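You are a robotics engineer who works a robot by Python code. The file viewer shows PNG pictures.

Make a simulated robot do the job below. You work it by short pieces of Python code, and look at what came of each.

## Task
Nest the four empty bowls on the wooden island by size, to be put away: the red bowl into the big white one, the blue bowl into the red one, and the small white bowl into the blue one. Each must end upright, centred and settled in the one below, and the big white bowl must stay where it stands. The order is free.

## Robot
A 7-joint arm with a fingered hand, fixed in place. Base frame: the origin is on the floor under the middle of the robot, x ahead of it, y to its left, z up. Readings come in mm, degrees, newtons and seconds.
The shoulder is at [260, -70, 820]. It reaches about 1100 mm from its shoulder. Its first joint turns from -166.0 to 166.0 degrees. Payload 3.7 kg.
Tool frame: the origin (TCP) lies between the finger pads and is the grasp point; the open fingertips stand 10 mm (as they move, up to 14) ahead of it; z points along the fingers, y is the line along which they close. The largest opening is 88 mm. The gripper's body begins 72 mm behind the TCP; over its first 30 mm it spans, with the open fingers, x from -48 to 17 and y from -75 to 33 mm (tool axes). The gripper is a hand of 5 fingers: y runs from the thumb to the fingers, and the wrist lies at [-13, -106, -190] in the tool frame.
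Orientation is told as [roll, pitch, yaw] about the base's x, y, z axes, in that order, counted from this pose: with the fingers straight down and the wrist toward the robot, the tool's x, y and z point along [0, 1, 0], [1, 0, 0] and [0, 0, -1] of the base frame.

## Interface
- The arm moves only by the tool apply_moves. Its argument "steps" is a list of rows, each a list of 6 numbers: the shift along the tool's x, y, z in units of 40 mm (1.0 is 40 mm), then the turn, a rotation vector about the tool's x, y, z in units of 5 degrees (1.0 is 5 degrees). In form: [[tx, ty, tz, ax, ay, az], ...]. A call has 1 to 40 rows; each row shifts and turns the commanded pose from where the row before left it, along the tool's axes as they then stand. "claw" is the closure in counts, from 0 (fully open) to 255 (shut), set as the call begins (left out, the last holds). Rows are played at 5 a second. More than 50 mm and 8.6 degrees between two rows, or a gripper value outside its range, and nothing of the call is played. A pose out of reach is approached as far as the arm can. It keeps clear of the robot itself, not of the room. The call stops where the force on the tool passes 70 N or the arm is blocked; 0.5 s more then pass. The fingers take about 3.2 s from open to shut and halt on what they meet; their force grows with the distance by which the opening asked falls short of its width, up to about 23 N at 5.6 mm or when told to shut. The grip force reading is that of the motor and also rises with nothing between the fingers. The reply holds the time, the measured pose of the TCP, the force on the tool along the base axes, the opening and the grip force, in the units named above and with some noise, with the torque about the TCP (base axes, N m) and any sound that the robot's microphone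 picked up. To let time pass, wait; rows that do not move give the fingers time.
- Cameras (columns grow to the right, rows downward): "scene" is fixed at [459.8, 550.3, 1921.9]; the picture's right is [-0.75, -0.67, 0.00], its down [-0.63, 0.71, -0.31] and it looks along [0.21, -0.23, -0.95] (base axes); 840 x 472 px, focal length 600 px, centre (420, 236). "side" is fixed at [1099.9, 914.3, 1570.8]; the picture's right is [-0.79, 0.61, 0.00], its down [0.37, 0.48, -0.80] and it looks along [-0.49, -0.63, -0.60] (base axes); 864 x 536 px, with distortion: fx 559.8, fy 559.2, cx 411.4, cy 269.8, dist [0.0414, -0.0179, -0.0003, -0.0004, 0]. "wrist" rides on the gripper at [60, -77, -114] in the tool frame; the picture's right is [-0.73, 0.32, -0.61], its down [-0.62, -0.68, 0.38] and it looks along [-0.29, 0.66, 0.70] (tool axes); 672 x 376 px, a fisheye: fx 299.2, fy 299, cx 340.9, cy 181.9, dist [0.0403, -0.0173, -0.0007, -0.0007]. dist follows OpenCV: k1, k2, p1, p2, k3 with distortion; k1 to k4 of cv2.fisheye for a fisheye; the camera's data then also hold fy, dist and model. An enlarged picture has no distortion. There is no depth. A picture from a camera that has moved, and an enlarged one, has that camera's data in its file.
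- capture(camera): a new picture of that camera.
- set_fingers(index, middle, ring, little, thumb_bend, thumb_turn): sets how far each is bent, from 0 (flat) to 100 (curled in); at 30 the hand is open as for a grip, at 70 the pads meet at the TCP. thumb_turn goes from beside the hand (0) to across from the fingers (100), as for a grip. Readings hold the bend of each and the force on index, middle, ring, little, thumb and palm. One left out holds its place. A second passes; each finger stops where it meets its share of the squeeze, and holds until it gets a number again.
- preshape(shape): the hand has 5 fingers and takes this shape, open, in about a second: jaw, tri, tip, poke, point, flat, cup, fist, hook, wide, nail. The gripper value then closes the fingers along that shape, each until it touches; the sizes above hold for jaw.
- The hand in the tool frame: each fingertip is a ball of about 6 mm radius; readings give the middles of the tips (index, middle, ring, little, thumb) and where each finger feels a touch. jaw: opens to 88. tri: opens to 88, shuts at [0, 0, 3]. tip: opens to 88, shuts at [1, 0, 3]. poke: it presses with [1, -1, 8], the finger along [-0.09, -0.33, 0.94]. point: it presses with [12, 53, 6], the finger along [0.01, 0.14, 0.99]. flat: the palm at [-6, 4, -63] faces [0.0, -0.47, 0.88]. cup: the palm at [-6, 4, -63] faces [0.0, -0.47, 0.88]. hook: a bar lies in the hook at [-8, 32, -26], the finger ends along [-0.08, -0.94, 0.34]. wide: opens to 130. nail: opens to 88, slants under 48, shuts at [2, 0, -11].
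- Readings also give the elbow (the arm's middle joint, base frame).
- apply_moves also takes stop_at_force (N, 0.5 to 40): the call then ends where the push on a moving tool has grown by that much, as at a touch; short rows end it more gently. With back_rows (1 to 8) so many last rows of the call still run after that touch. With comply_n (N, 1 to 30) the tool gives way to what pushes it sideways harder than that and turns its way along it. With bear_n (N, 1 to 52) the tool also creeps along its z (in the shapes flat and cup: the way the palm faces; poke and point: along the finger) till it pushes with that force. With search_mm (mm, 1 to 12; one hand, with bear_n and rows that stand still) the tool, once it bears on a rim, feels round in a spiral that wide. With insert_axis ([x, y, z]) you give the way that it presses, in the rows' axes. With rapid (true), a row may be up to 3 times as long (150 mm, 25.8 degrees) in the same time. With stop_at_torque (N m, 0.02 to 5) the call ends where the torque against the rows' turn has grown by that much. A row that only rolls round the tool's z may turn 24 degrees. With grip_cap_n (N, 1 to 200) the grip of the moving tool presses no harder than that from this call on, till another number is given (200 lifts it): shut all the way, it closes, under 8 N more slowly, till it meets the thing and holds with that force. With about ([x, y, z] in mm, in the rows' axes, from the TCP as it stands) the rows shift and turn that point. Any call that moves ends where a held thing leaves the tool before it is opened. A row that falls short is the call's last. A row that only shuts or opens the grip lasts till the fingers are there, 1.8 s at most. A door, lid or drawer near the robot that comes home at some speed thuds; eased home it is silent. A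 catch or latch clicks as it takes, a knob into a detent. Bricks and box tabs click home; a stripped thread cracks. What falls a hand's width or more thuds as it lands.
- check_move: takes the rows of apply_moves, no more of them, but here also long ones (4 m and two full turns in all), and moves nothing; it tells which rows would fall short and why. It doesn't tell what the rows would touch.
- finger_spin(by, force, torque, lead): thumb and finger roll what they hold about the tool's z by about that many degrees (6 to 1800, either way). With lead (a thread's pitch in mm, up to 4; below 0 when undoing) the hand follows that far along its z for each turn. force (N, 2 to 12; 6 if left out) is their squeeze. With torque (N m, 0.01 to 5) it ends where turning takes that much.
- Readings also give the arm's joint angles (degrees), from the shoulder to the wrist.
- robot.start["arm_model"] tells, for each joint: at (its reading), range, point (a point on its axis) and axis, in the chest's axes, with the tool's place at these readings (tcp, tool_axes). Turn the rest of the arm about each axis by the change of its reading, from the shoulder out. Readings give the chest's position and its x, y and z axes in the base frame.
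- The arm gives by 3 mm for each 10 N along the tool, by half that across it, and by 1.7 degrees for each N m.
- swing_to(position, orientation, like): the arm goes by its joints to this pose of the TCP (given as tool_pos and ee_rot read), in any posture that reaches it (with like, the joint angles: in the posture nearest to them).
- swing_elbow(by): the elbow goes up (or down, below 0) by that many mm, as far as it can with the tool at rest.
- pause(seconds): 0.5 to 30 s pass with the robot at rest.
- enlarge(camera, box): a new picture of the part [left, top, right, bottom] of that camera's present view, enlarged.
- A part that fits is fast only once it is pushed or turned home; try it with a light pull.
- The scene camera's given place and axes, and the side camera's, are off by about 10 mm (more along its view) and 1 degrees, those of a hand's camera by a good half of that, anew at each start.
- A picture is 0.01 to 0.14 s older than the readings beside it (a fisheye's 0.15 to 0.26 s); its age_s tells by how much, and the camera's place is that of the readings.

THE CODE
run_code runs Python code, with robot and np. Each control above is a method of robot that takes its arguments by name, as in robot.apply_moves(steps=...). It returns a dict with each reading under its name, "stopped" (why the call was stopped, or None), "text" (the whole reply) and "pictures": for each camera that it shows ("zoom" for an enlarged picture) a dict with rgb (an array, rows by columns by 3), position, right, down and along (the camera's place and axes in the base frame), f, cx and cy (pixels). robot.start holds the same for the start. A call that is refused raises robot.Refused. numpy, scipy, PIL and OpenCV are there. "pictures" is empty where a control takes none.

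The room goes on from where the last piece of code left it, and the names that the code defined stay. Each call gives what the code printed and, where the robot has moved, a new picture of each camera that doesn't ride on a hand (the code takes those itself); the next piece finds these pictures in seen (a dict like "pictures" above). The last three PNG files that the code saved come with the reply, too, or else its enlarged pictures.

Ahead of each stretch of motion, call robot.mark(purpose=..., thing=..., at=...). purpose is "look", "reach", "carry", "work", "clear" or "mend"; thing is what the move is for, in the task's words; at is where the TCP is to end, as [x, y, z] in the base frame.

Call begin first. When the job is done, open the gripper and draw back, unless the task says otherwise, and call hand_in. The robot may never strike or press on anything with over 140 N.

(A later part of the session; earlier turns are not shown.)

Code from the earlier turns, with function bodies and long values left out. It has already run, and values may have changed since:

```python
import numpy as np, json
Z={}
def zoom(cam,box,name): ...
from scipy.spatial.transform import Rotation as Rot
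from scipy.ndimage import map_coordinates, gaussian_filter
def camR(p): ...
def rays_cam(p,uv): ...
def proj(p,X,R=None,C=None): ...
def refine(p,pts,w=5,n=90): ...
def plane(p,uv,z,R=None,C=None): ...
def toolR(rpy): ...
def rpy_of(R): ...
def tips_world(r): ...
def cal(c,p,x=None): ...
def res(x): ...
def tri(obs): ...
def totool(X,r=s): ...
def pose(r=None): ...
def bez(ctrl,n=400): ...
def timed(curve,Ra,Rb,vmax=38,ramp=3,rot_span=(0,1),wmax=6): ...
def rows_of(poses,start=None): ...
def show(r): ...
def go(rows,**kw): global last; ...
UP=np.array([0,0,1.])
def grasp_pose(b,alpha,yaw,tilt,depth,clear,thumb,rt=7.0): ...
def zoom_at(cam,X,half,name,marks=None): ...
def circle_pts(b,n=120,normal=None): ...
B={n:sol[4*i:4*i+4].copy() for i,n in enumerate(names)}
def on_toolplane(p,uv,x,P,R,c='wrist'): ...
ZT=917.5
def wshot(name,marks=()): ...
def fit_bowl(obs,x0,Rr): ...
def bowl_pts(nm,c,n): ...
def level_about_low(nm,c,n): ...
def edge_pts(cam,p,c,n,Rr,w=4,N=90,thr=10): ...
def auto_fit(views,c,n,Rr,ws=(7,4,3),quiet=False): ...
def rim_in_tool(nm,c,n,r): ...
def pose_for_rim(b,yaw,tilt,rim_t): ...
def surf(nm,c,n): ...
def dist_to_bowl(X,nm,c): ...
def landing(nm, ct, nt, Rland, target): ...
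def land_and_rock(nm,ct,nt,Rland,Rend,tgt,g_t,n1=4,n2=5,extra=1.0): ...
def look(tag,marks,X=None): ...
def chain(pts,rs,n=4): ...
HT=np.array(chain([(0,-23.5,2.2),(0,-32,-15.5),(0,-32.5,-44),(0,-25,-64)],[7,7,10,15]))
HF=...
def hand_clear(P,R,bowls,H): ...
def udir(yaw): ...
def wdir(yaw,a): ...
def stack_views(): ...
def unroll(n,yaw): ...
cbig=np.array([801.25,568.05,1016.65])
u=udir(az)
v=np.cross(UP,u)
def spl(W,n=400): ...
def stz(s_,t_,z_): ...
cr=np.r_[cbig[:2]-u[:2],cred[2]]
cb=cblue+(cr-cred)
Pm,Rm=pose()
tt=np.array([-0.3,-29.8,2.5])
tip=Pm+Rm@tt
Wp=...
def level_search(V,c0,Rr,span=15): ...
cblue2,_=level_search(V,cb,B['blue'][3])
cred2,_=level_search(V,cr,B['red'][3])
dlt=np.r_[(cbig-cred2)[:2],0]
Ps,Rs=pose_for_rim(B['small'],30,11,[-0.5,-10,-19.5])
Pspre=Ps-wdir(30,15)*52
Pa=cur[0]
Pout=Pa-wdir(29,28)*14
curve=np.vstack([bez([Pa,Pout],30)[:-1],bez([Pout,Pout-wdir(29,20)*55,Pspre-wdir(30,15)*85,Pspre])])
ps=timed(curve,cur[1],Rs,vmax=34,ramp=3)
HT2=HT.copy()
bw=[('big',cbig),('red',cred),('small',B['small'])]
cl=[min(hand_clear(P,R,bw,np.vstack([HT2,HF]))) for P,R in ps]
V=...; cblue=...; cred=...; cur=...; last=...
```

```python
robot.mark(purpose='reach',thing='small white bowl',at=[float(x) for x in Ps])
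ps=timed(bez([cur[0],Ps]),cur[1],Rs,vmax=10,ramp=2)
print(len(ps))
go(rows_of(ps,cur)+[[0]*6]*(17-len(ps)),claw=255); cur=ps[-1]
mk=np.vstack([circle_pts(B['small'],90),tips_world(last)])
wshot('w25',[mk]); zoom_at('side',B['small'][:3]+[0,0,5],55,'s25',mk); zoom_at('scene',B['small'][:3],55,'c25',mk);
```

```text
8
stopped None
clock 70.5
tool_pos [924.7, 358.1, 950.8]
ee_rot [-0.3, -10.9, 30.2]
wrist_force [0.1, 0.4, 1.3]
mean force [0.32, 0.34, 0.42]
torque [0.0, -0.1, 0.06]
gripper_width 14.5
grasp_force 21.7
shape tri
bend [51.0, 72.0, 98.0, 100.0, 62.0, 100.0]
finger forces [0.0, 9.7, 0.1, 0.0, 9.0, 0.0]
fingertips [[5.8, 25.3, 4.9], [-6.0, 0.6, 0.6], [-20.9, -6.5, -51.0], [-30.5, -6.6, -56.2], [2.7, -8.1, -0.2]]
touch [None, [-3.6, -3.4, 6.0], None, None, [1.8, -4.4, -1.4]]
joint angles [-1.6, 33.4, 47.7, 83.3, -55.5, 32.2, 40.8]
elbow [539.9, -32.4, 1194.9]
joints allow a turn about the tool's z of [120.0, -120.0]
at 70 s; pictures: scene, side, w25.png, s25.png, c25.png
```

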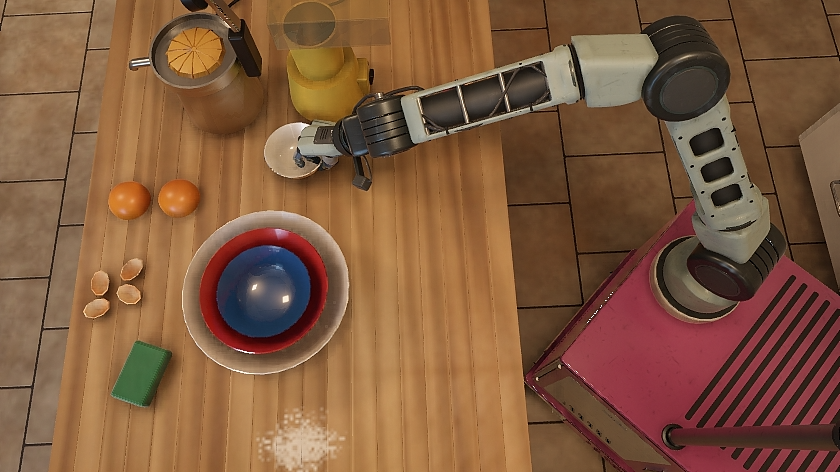

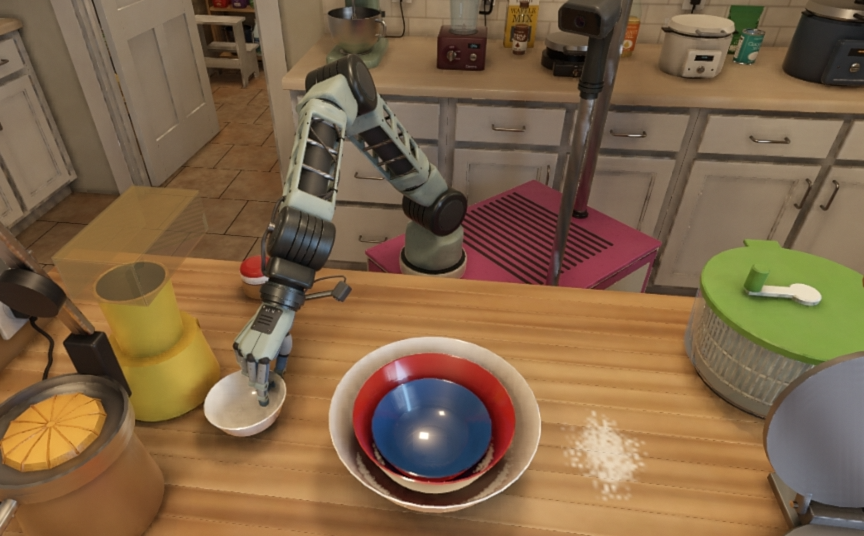

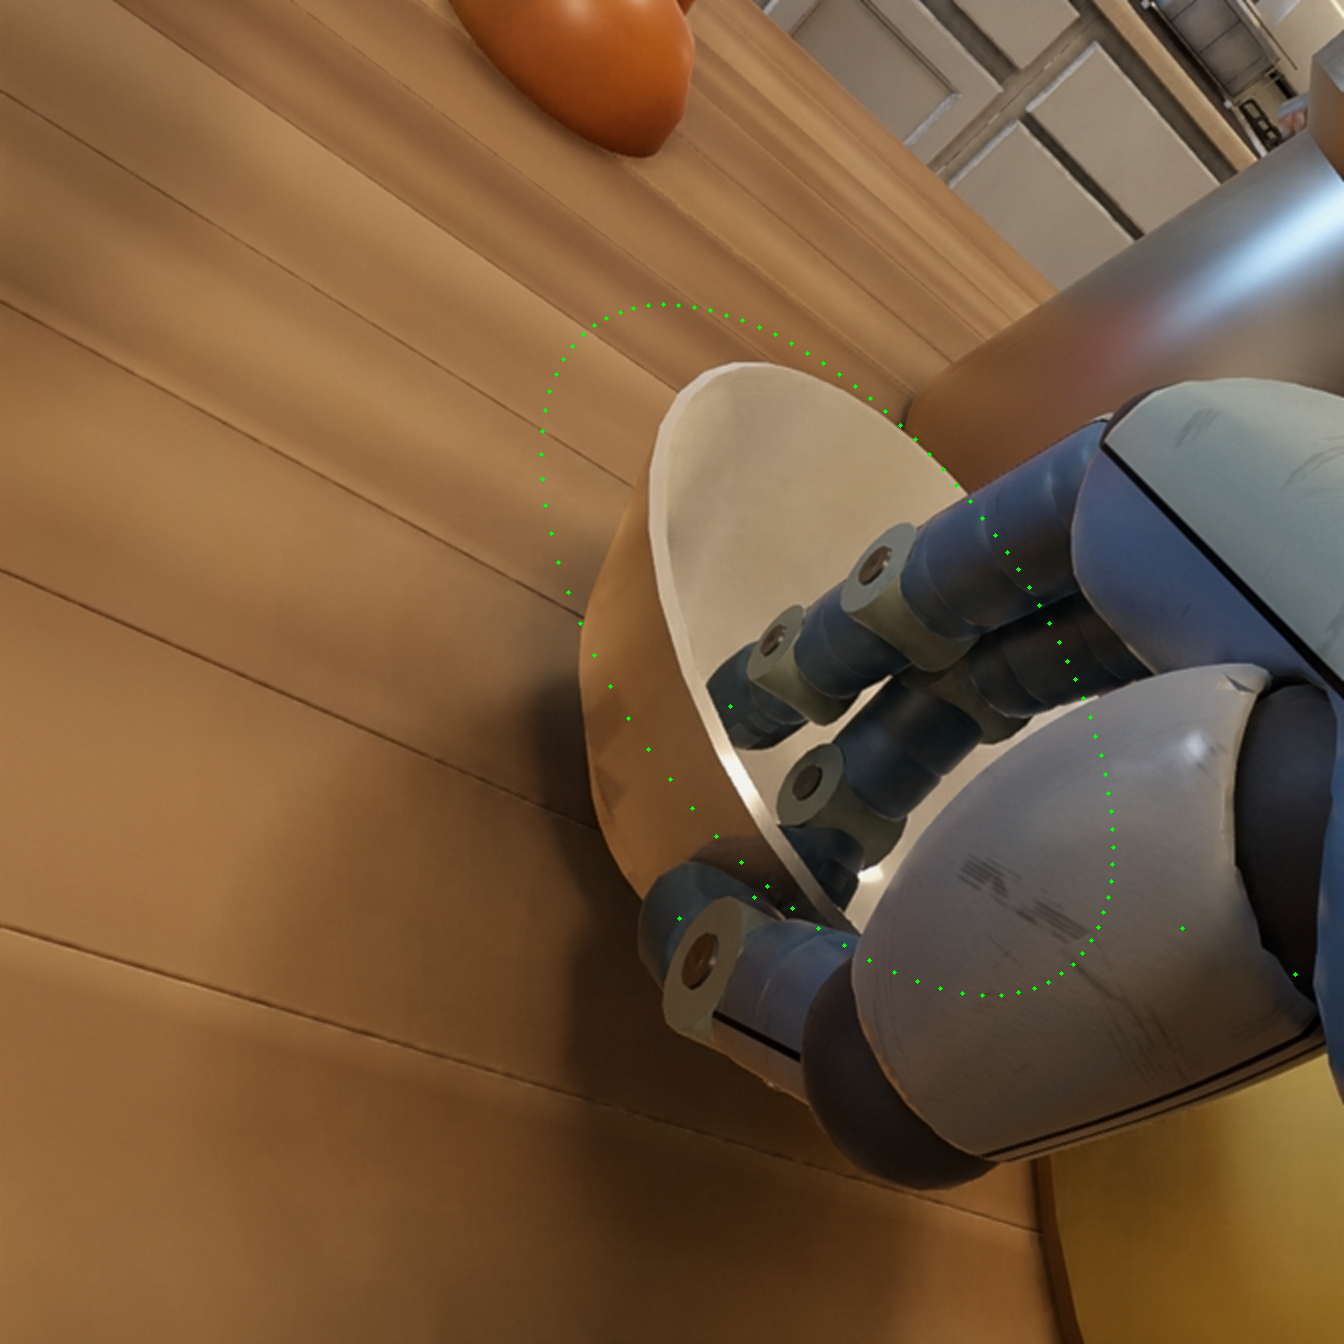

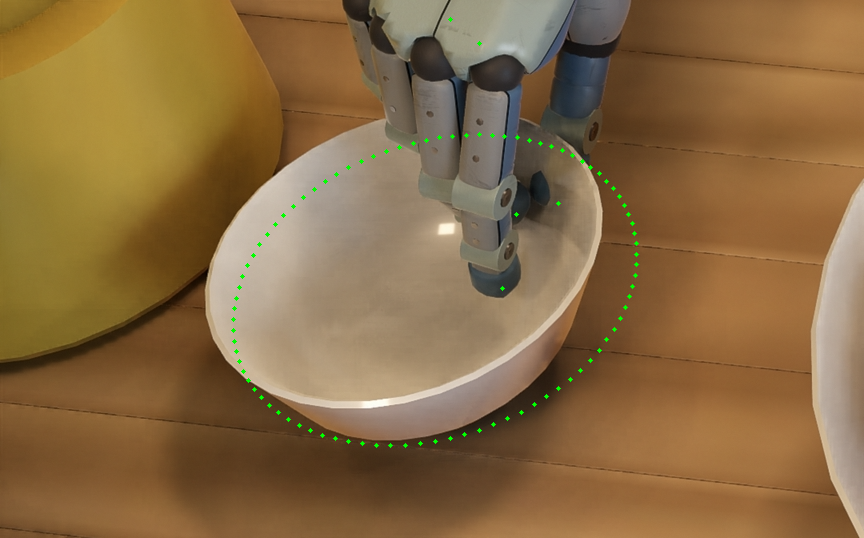

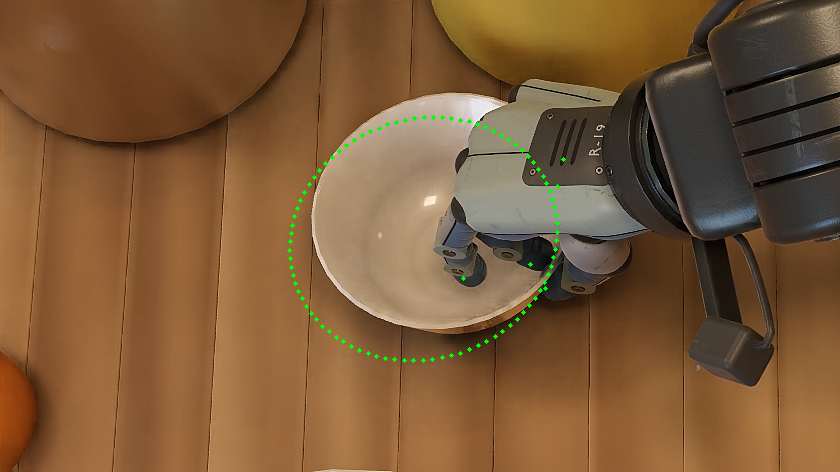

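```python
robot.mark(purpose='mend',thing='small white bowl',at=[float(x) for x in Ps])
last=robot.pause(seconds=0.5); show(last)
if last['finger forces'][0]<1:
    last=robot.set_fingers(index=78); show(last)
mk=np.vstack([circle_pts(B['small'],90),tips_world(last)])
wshot('w26',[mk]); zoom_at('side',B['small'][:3]+[0,0,20],65,'s26',mk); zoom_at('scene',B['small'][:3],55,'c26',mk);
```

```text
stopped None
clock 71.0
tool_pos [923.6, 357.8, 951.5]
ee_rot [-0.3, -10.9, 30.3]
wrist_force [-1.3, 1.7, 4.0]
mean force [0.38, 1.15, 2.01]
torque [-0.04, -0.19, 0.07]
gripper_width 10.3
grasp_force 22.6
shape tri
bend [60.0, 72.0, 100.0, 100.0, 64.0, 100.0]
finger forces [0.0, 18.7, 0.0, 0.0, 17.5, 0.0]
fingertips [[6.2, 16.9, 3.2], [-7.0, 0.5, 2.8], [-21.3, -5.0, -53.5], [-30.8, -5.2, -58.7], [4.3, -8.0, -0.1]]
touch [None, [-3.9, -1.8, 8.3], None, None, [3.5, -4.2, -0.3]]
joint angles [-1.6, 33.3, 47.7, 83.3, -55.5, 32.1, 40.8]
elbow [539.9, -32.4, 1194.9]
stopped None
clock 72.0
tool_pos [924.0, 357.8, 951.6]
ee_rot [-0.3, -11.1, 30.3]
wrist_force [0.1, 2.3, 2.9]
mean force [-0.13, 1.53, 3.49]
torque [-0.02, -0.19, 0.07]
gripper_width 0.0
grasp_force 23.5
shape fingers
bend [74.0, 72.0, 100.0, 100.0, 66.0, 99.0]
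finger forces [6.3, 20.1, 0.0, 0.1, 21.1, 0.0]
fingertips [[3.6, 2.3, -2.8], [-7.3, -0.3, 3.9], [-20.7, -4.0, -55.0], [-30.8, -5.2, -58.7], [4.5, -7.6, 0.7]]
touch [[2.1, 1.9, -3.3], [-4.1, -2.9, 7.9], None, None, [2.5, -4.6, 1.5]]
joint angles [-1.7, 33.3, 47.6, 83.3, -55.6, 32.1, 40.8]
elbow [539.9, -32.4, 1194.9]
at 72 s; pictures: scene, side, w26.png, s26.png, c26.png
```

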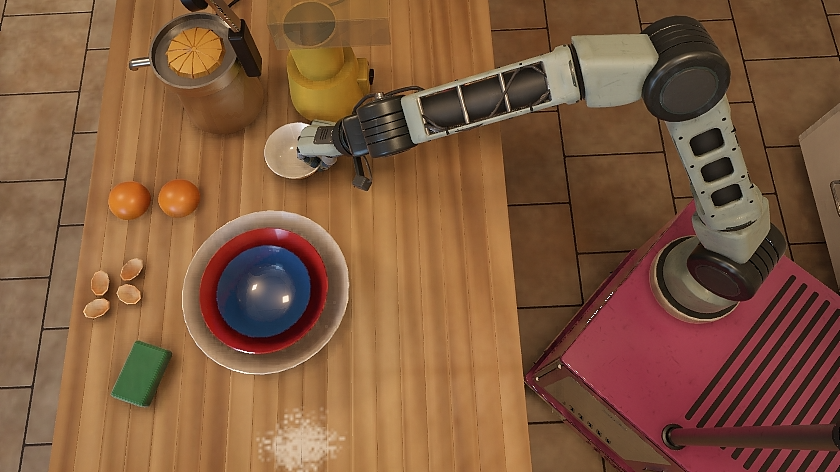

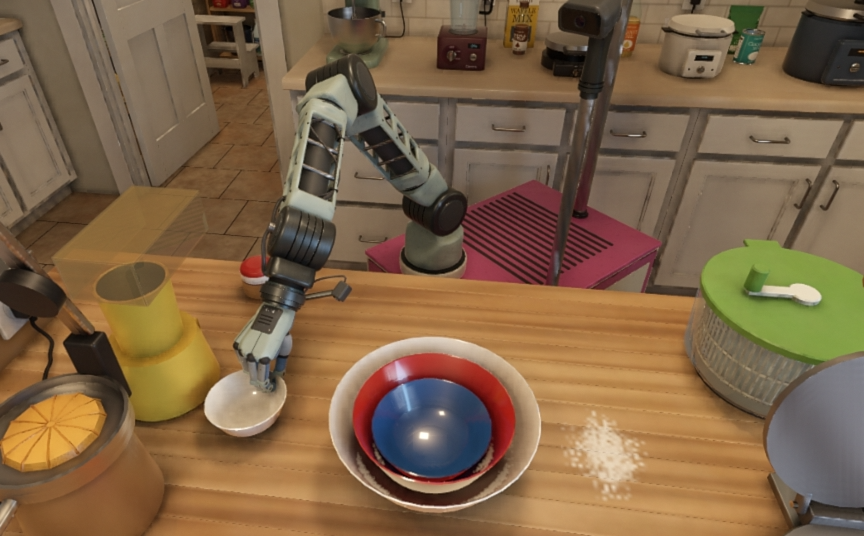

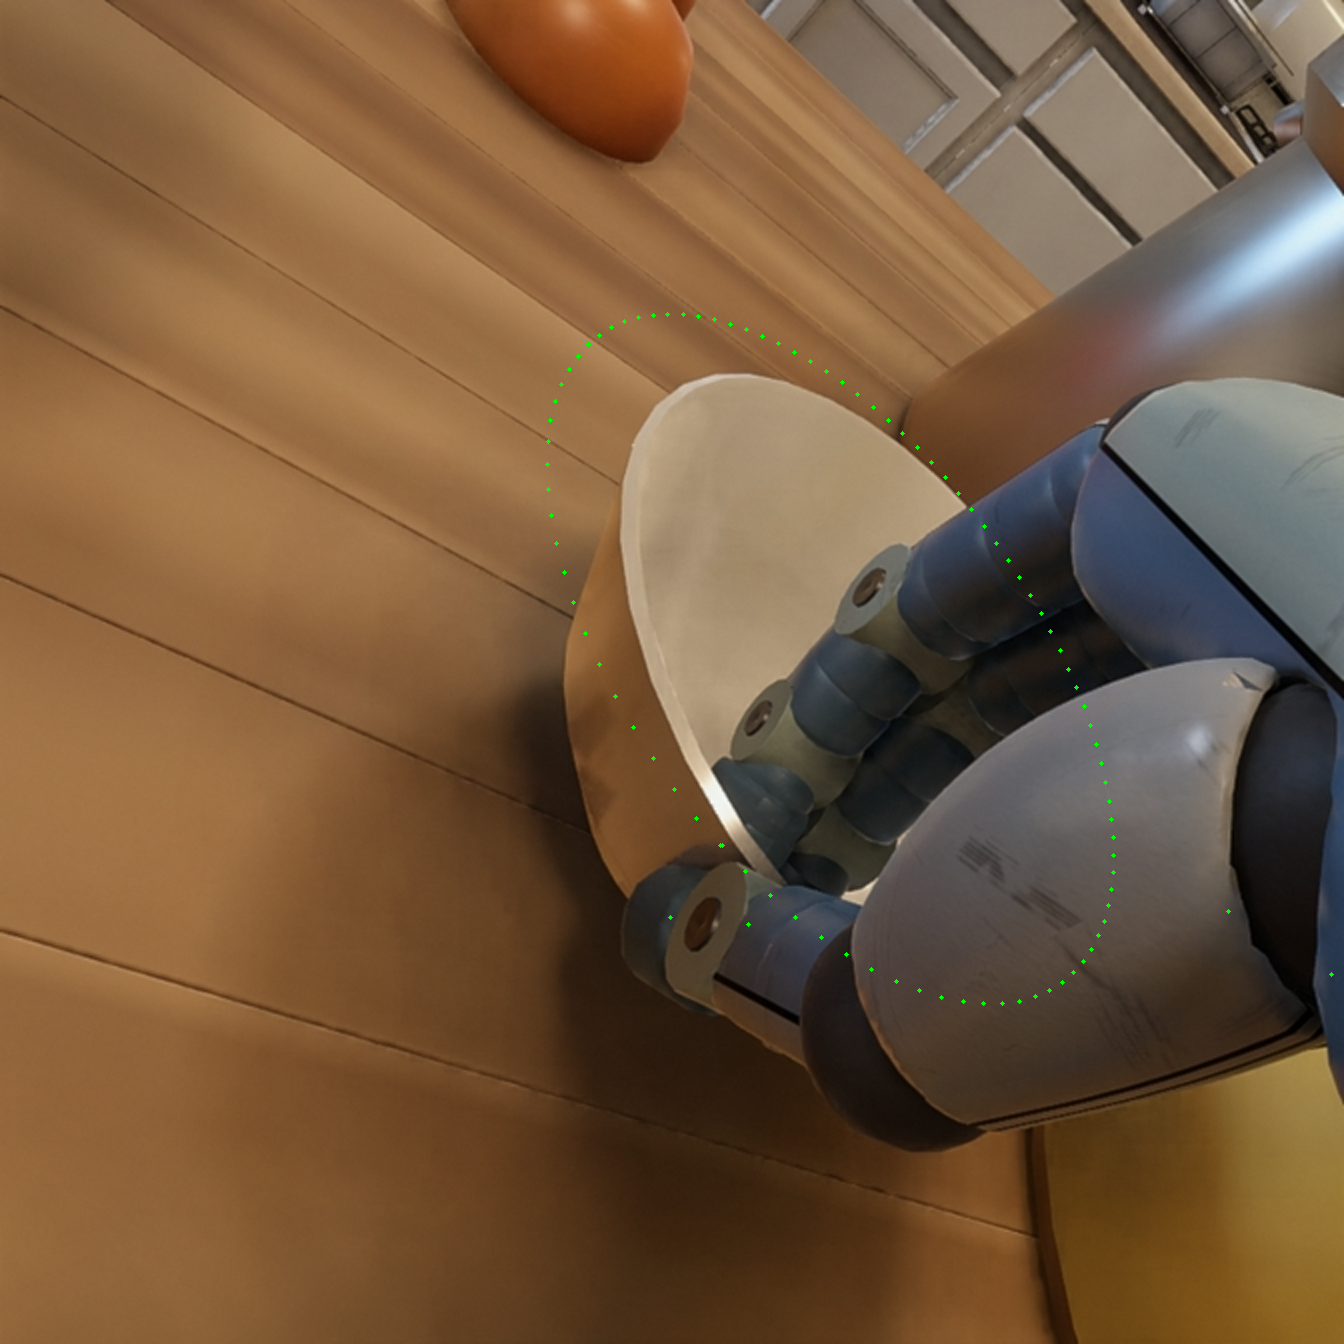

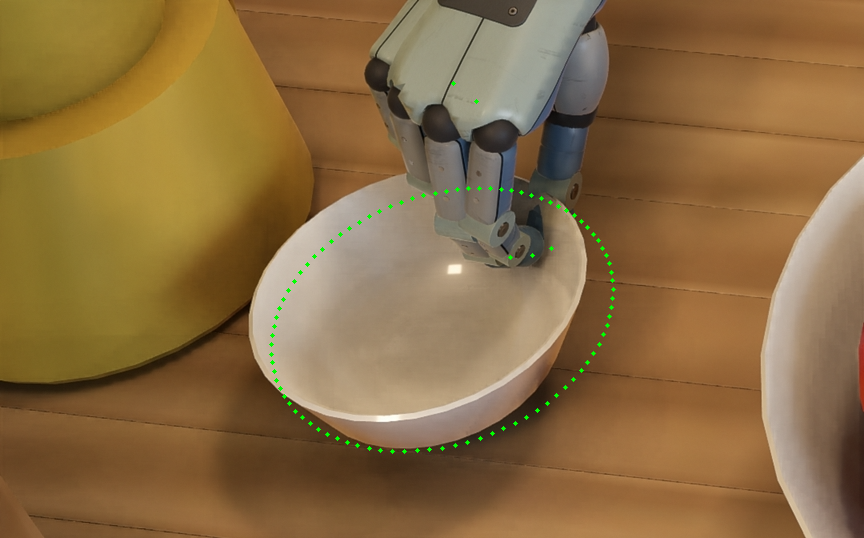

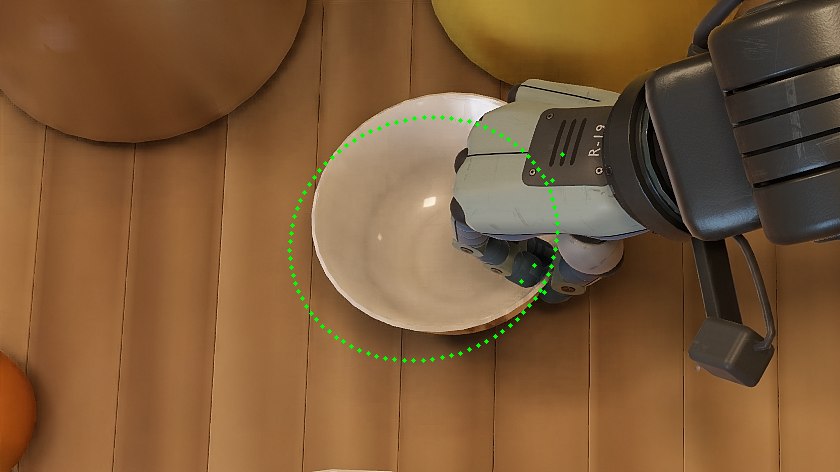

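```python
last=robot.set_fingers(index=80,middle=70); show(last)
mk=np.vstack([circle_pts(B['small'],90),tips_world(last)])
wshot('w27',[mk]);
```

```text
stopped None
clock 72.8
tool_pos [925.0, 356.1, 951.1]
ee_rot [-0.2, -10.7, 30.1]
wrist_force [0.3, 0.3, 1.1]
mean force [-0.04, 0.15, 2.03]
torque [0.06, 0.01, 0.0]
gripper_width 0.0
grasp_force 15.3
shape fingers
bend [73.0, 64.0, 100.0, 100.0, 67.0, 100.0]
finger forces [14.3, 1.6, 0.0, 0.1, 15.2, 0.0]
fingertips [[5.4, 3.7, -2.0], [-5.0, 7.6, 8.2], [-20.7, -4.0, -55.0], [-30.8, -5.2, -58.7], [3.2, -4.6, 1.0]]
touch [[5.8, 1.2, -0.1], [-6.7, 2.9, 9.0], None, None, [2.5, -2.5, 0.1]]
joint angles [-1.6, 33.4, 47.6, 83.3, -55.5, 32.2, 40.9]
elbow [539.9, -32.4, 1194.9]
at 73 s; pictures: scene, side, w27.png
```

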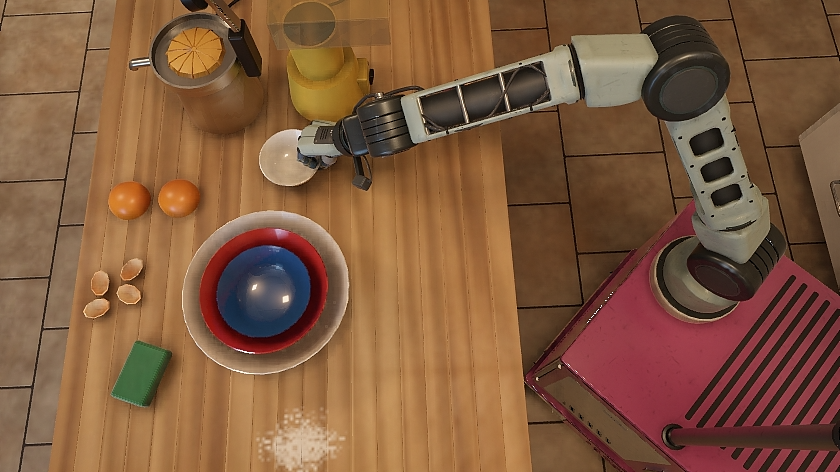

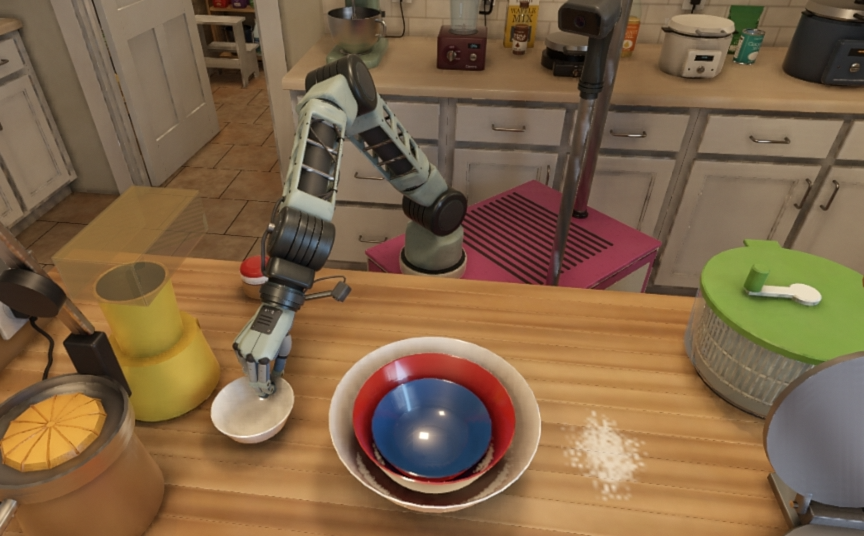

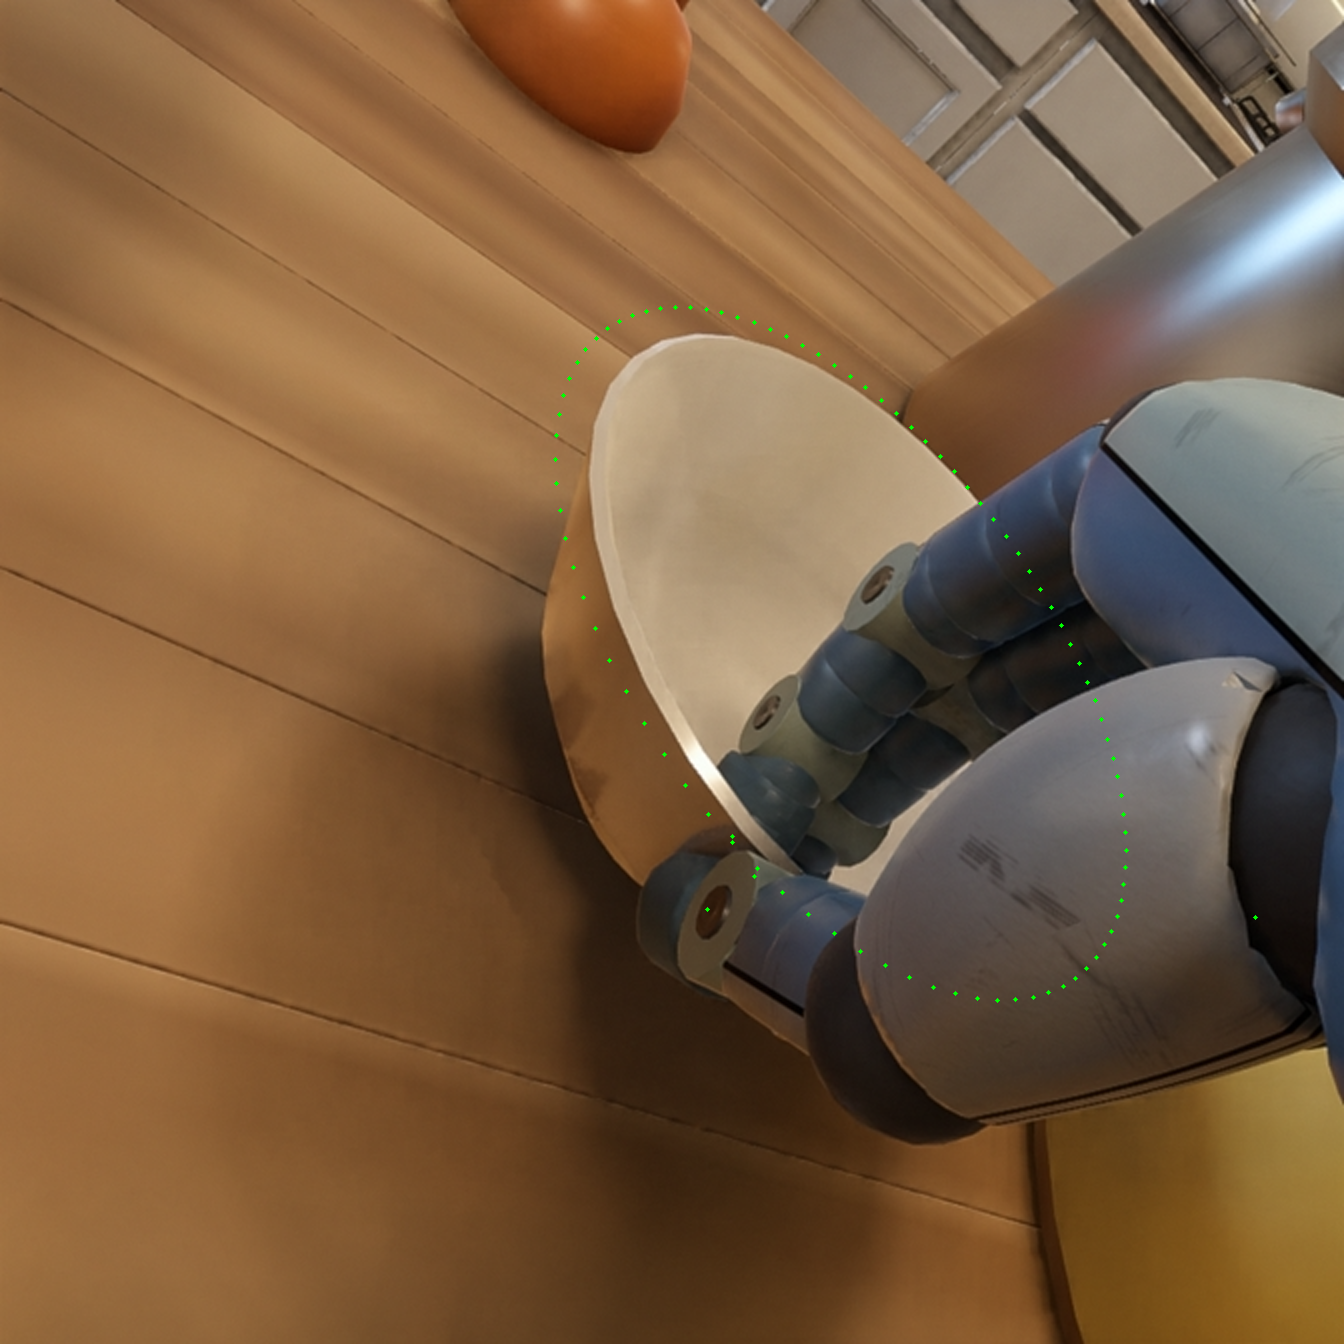

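```python
Pl=Ps+[-2,2,50]; Rl=toolR([0,-15,30])
robot.mark(purpose='carry',thing='small white bowl',at=[float(x) for x in Pl])
go(rows_of(timed(bez([Ps,Pl]),Rs,Rl,vmax=15,ramp=2),cur)); cur=(Pl,Rl)
bl=B['small']+[0,3,45,0]
wshot('w28',[circle_pts(bl),tips_world(last)])
zoom_at('side',bl[:3]-[0,0,15],60,'s28',circle_pts(bl,60)); zoom_at('scene',bl[:3],55,'c28',circle_pts(bl,60));
```

```text
stopped None
clock 74.4
tool_pos [921.1, 358.7, 999.5]
ee_rot [-0.2, -14.7, 30.2]
wrist_force [-0.5, 0.9, -1.9]
torque [-0.03, 0.05, -0.03]
gripper_width 0.0
grasp_force 14.0
shape fingers
bend [72.0, 63.0, 100.0, 100.0, 67.0, 100.0]
finger forces [11.4, 2.5, 0.0, 0.0, 14.0, 0.1]
fingertips [[4.7, 5.1, -0.6], [-3.1, 7.7, 7.5], [-20.7, -4.0, -55.0], [-30.8, -5.2, -58.7], [-2.0, -4.1, -0.2]]
touch [[2.9, 3.5, -3.2], [-5.7, 4.9, 6.1], None, None, [-0.6, -0.4, 1.4]]
joint angles [-0.3, 30.9, 49.9, 81.9, -55.4, 32.2, 40.7]
elbow [523.9, -36.9, 1203.7]
joints allow a turn about the tool's z of [120.0, -110.0]
at 74 s; pictures: scene, side, w28.png, s28.png, c28.png
```

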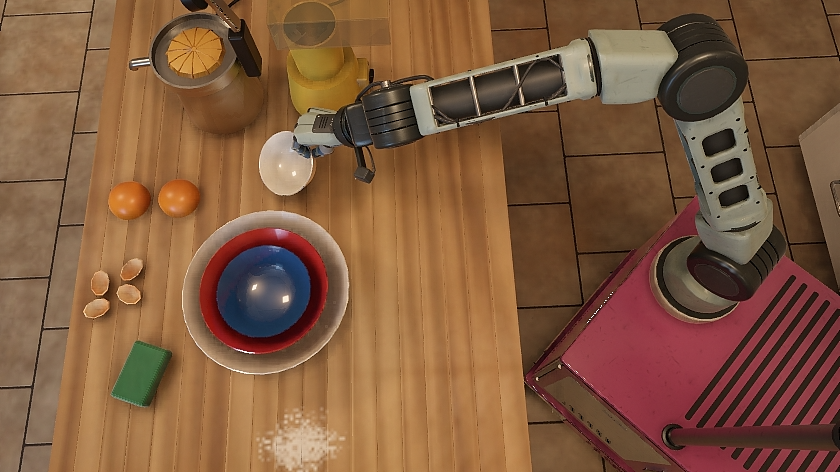

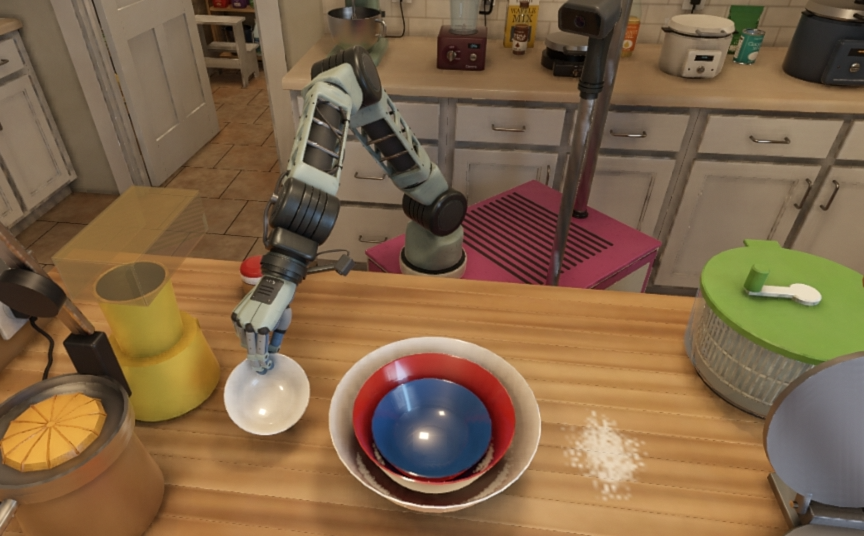

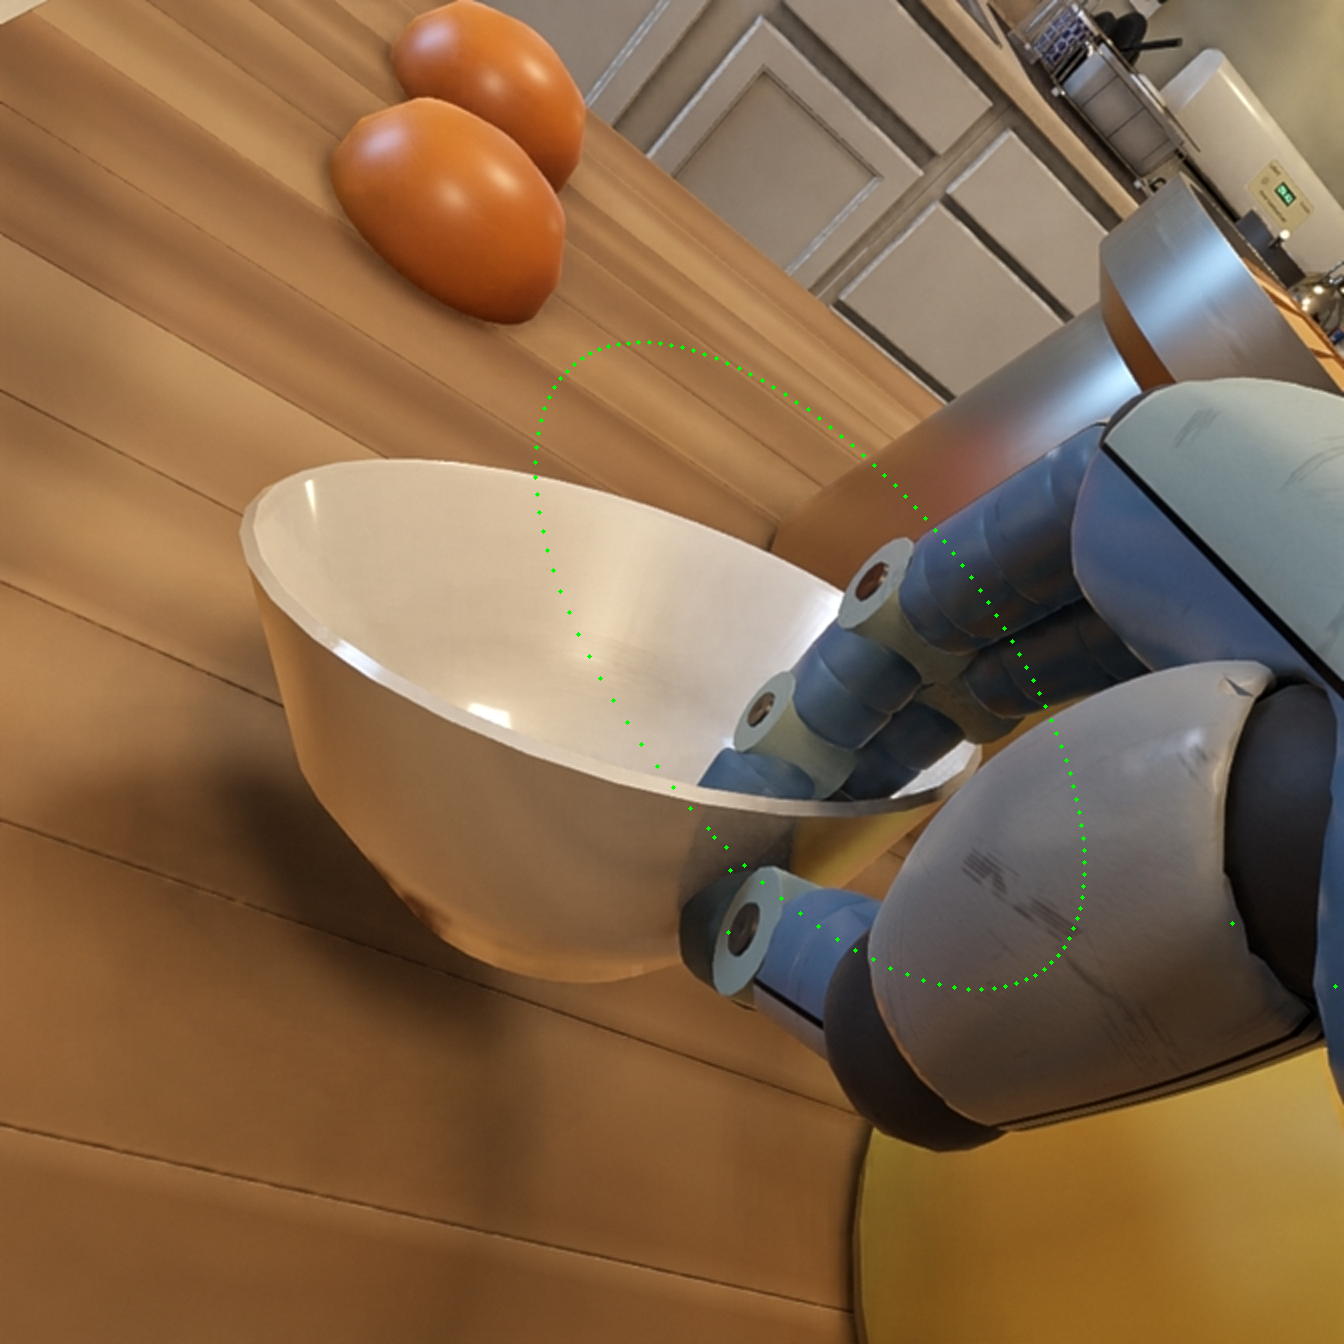

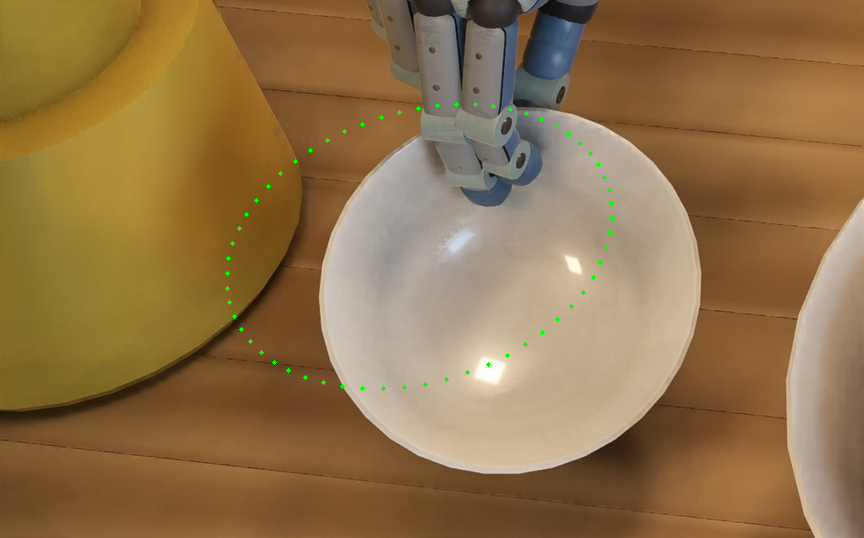

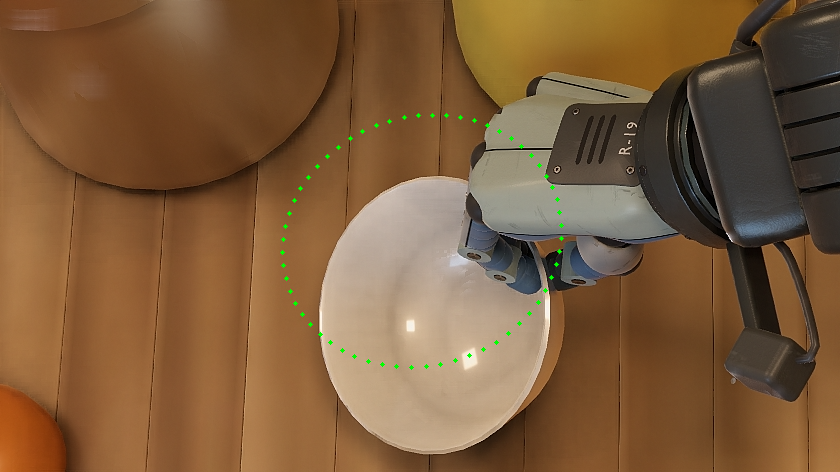

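```python
o=[('side',Z['s28'],[(320,295),(332,235),(375,170),(418,136),(560,111),(630,142),(685,205),(702,275),(685,360),(630,430),(560,466),(490,474),(400,445),(342,385)]),
    ('scene',Z['c28'],[(319,320),(330,255),(370,200),(440,176),(551,315),(540,375),(500,430),(435,454),(370,430),(332,378)])]
c,n=fit_bowl(o,np.r_[945,400,990,.3,.3],B['small'][3])
c28,n28=auto_fit([('side',Z['s28']),('scene',Z['c28'])],c,n,B['small'][3],ws=(3,2.5))
bt,kn,rm=bowl_pts('small',c28,n28); print('lowest',bt[:,2].min()-ZT,kn[:,2].min()-ZT)
print(rim_in_tool('small',c28,n28,last),totool(c28,last),n28@toolR(last['ee_rot']))
Pm,Rm=pose()
for t_ in (last['touch'][0],last['touch'][1],last['touch'][4]):
    X=Pm+Rm@np.array(t_)-3*udir(30); d_=X-c28; print('below rim',-(d_@n28).round(1),'r',np.linalg.norm(d_-n28*(d_@n28)).round(1))
```

```text
centre [943.21 397.46 994.84] normal [0.04 0.51 0.86] tilt 30.6 az 86.0 cost 0.09
centre [943.54 397.44 995.4 ] tilt 29.4 az 83.0 med 0.08 [85, 79]
lowest 21.666107527835948 30.385788948818117
[  0.12   0.75 -21.07] [22.24 36.56 13.76] [ 0.39  0.51 -0.77]
below rim 12.1 r 42.8
below rim 21.9 r 39.6
below rim 19.0 r 43.8
at 74 s; pictures: none, as the robot has not moved
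```

```python
ct=(c28-cur[0])@cur[1]; nt=n28@cur[1]
piv,rv=level_about_low('small',c28,n28); cf=piv+Rot.from_rotvec(rv).apply(c28-piv)
tg=np.r_[cf[:2]+[1,14],B['small'][2]]
ps=land_and_rock('small',ct,nt,toolR([0,-14,30]),toolR([0,-12,30]),tg,[0,-1.5,0],n1=3,n2=5,extra=0.5)
for P,R in ps: print(P)
robot.mark(purpose='mend',thing='small white bowl',at=[float(x) for x in ps[-1][0]])
go(rows_of(ps,cur),stop_at_force=7); cur=ps[-1] if last['stopped'] is None else pose()
bl=np.r_[tg,B['small'][3]]
wshot('w29',[circle_pts(bl),tips_world(last)])
zoom_at('side',bl[:3],60,'s29',circle_pts(bl,60)); zoom_at('scene',bl[:3],55,'c29',circle_pts(bl,60))
c29,n29=level_search([('side',Z['s29']),('scene',Z['c29'])],tg,B['small'][3]); print(tg,totool(c29,last))
```

```text
[924.48 366.05 993.39]
[925.12 371.14 986.37]
[925.44 373.65 979.35]
[924.32 365.99 973.59]
[923.39 359.59 967.38]
[922.64 354.48 961.13]
[922.09 350.66 955.35]
[921.75 348.37 951.2 ]
stopped None
clock 77.4
tool_pos [919.3, 348.7, 951.5]
ee_rot [0.1, -12.2, 30.2]
wrist_force [0.0, 0.5, 0.2]
torque [0.08, -0.06, -0.01]
gripper_width 0.0
grasp_force 15.9
shape fingers
bend [73.0, 62.0, 100.0, 100.0, 67.0, 100.0]
finger forces [11.6, 4.6, 0.0, 0.1, 15.2, 0.0]
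fingertips [[4.6, 4.5, -1.8], [-4.4, 8.8, 8.6], [-20.7, -4.0, -55.0], [-30.8, -5.2, -58.7], [-1.9, -4.4, -0.2]]
touch [[2.1, 1.3, 0.5], [-5.7, 6.1, 9.3], None, None, [0.4, 0.0, 0.0]]
joint angles [-0.3, 31.6, 47.3, 86.1, -56.1, 29.2, 42.5]
elbow [528.4, -37.5, 1203.9]
joints allow a turn about the tool's z of [130.0, -120.0]
centre [942.55 382.37 968.42] tilt 1.7 az 82.0 med 0.08 [76, 75]
[941.18 383.74 967.64] [17.42 39.77 -8.68]
at 77 s; pictures: scene, side, w29.png, s29.png, c29.png
```

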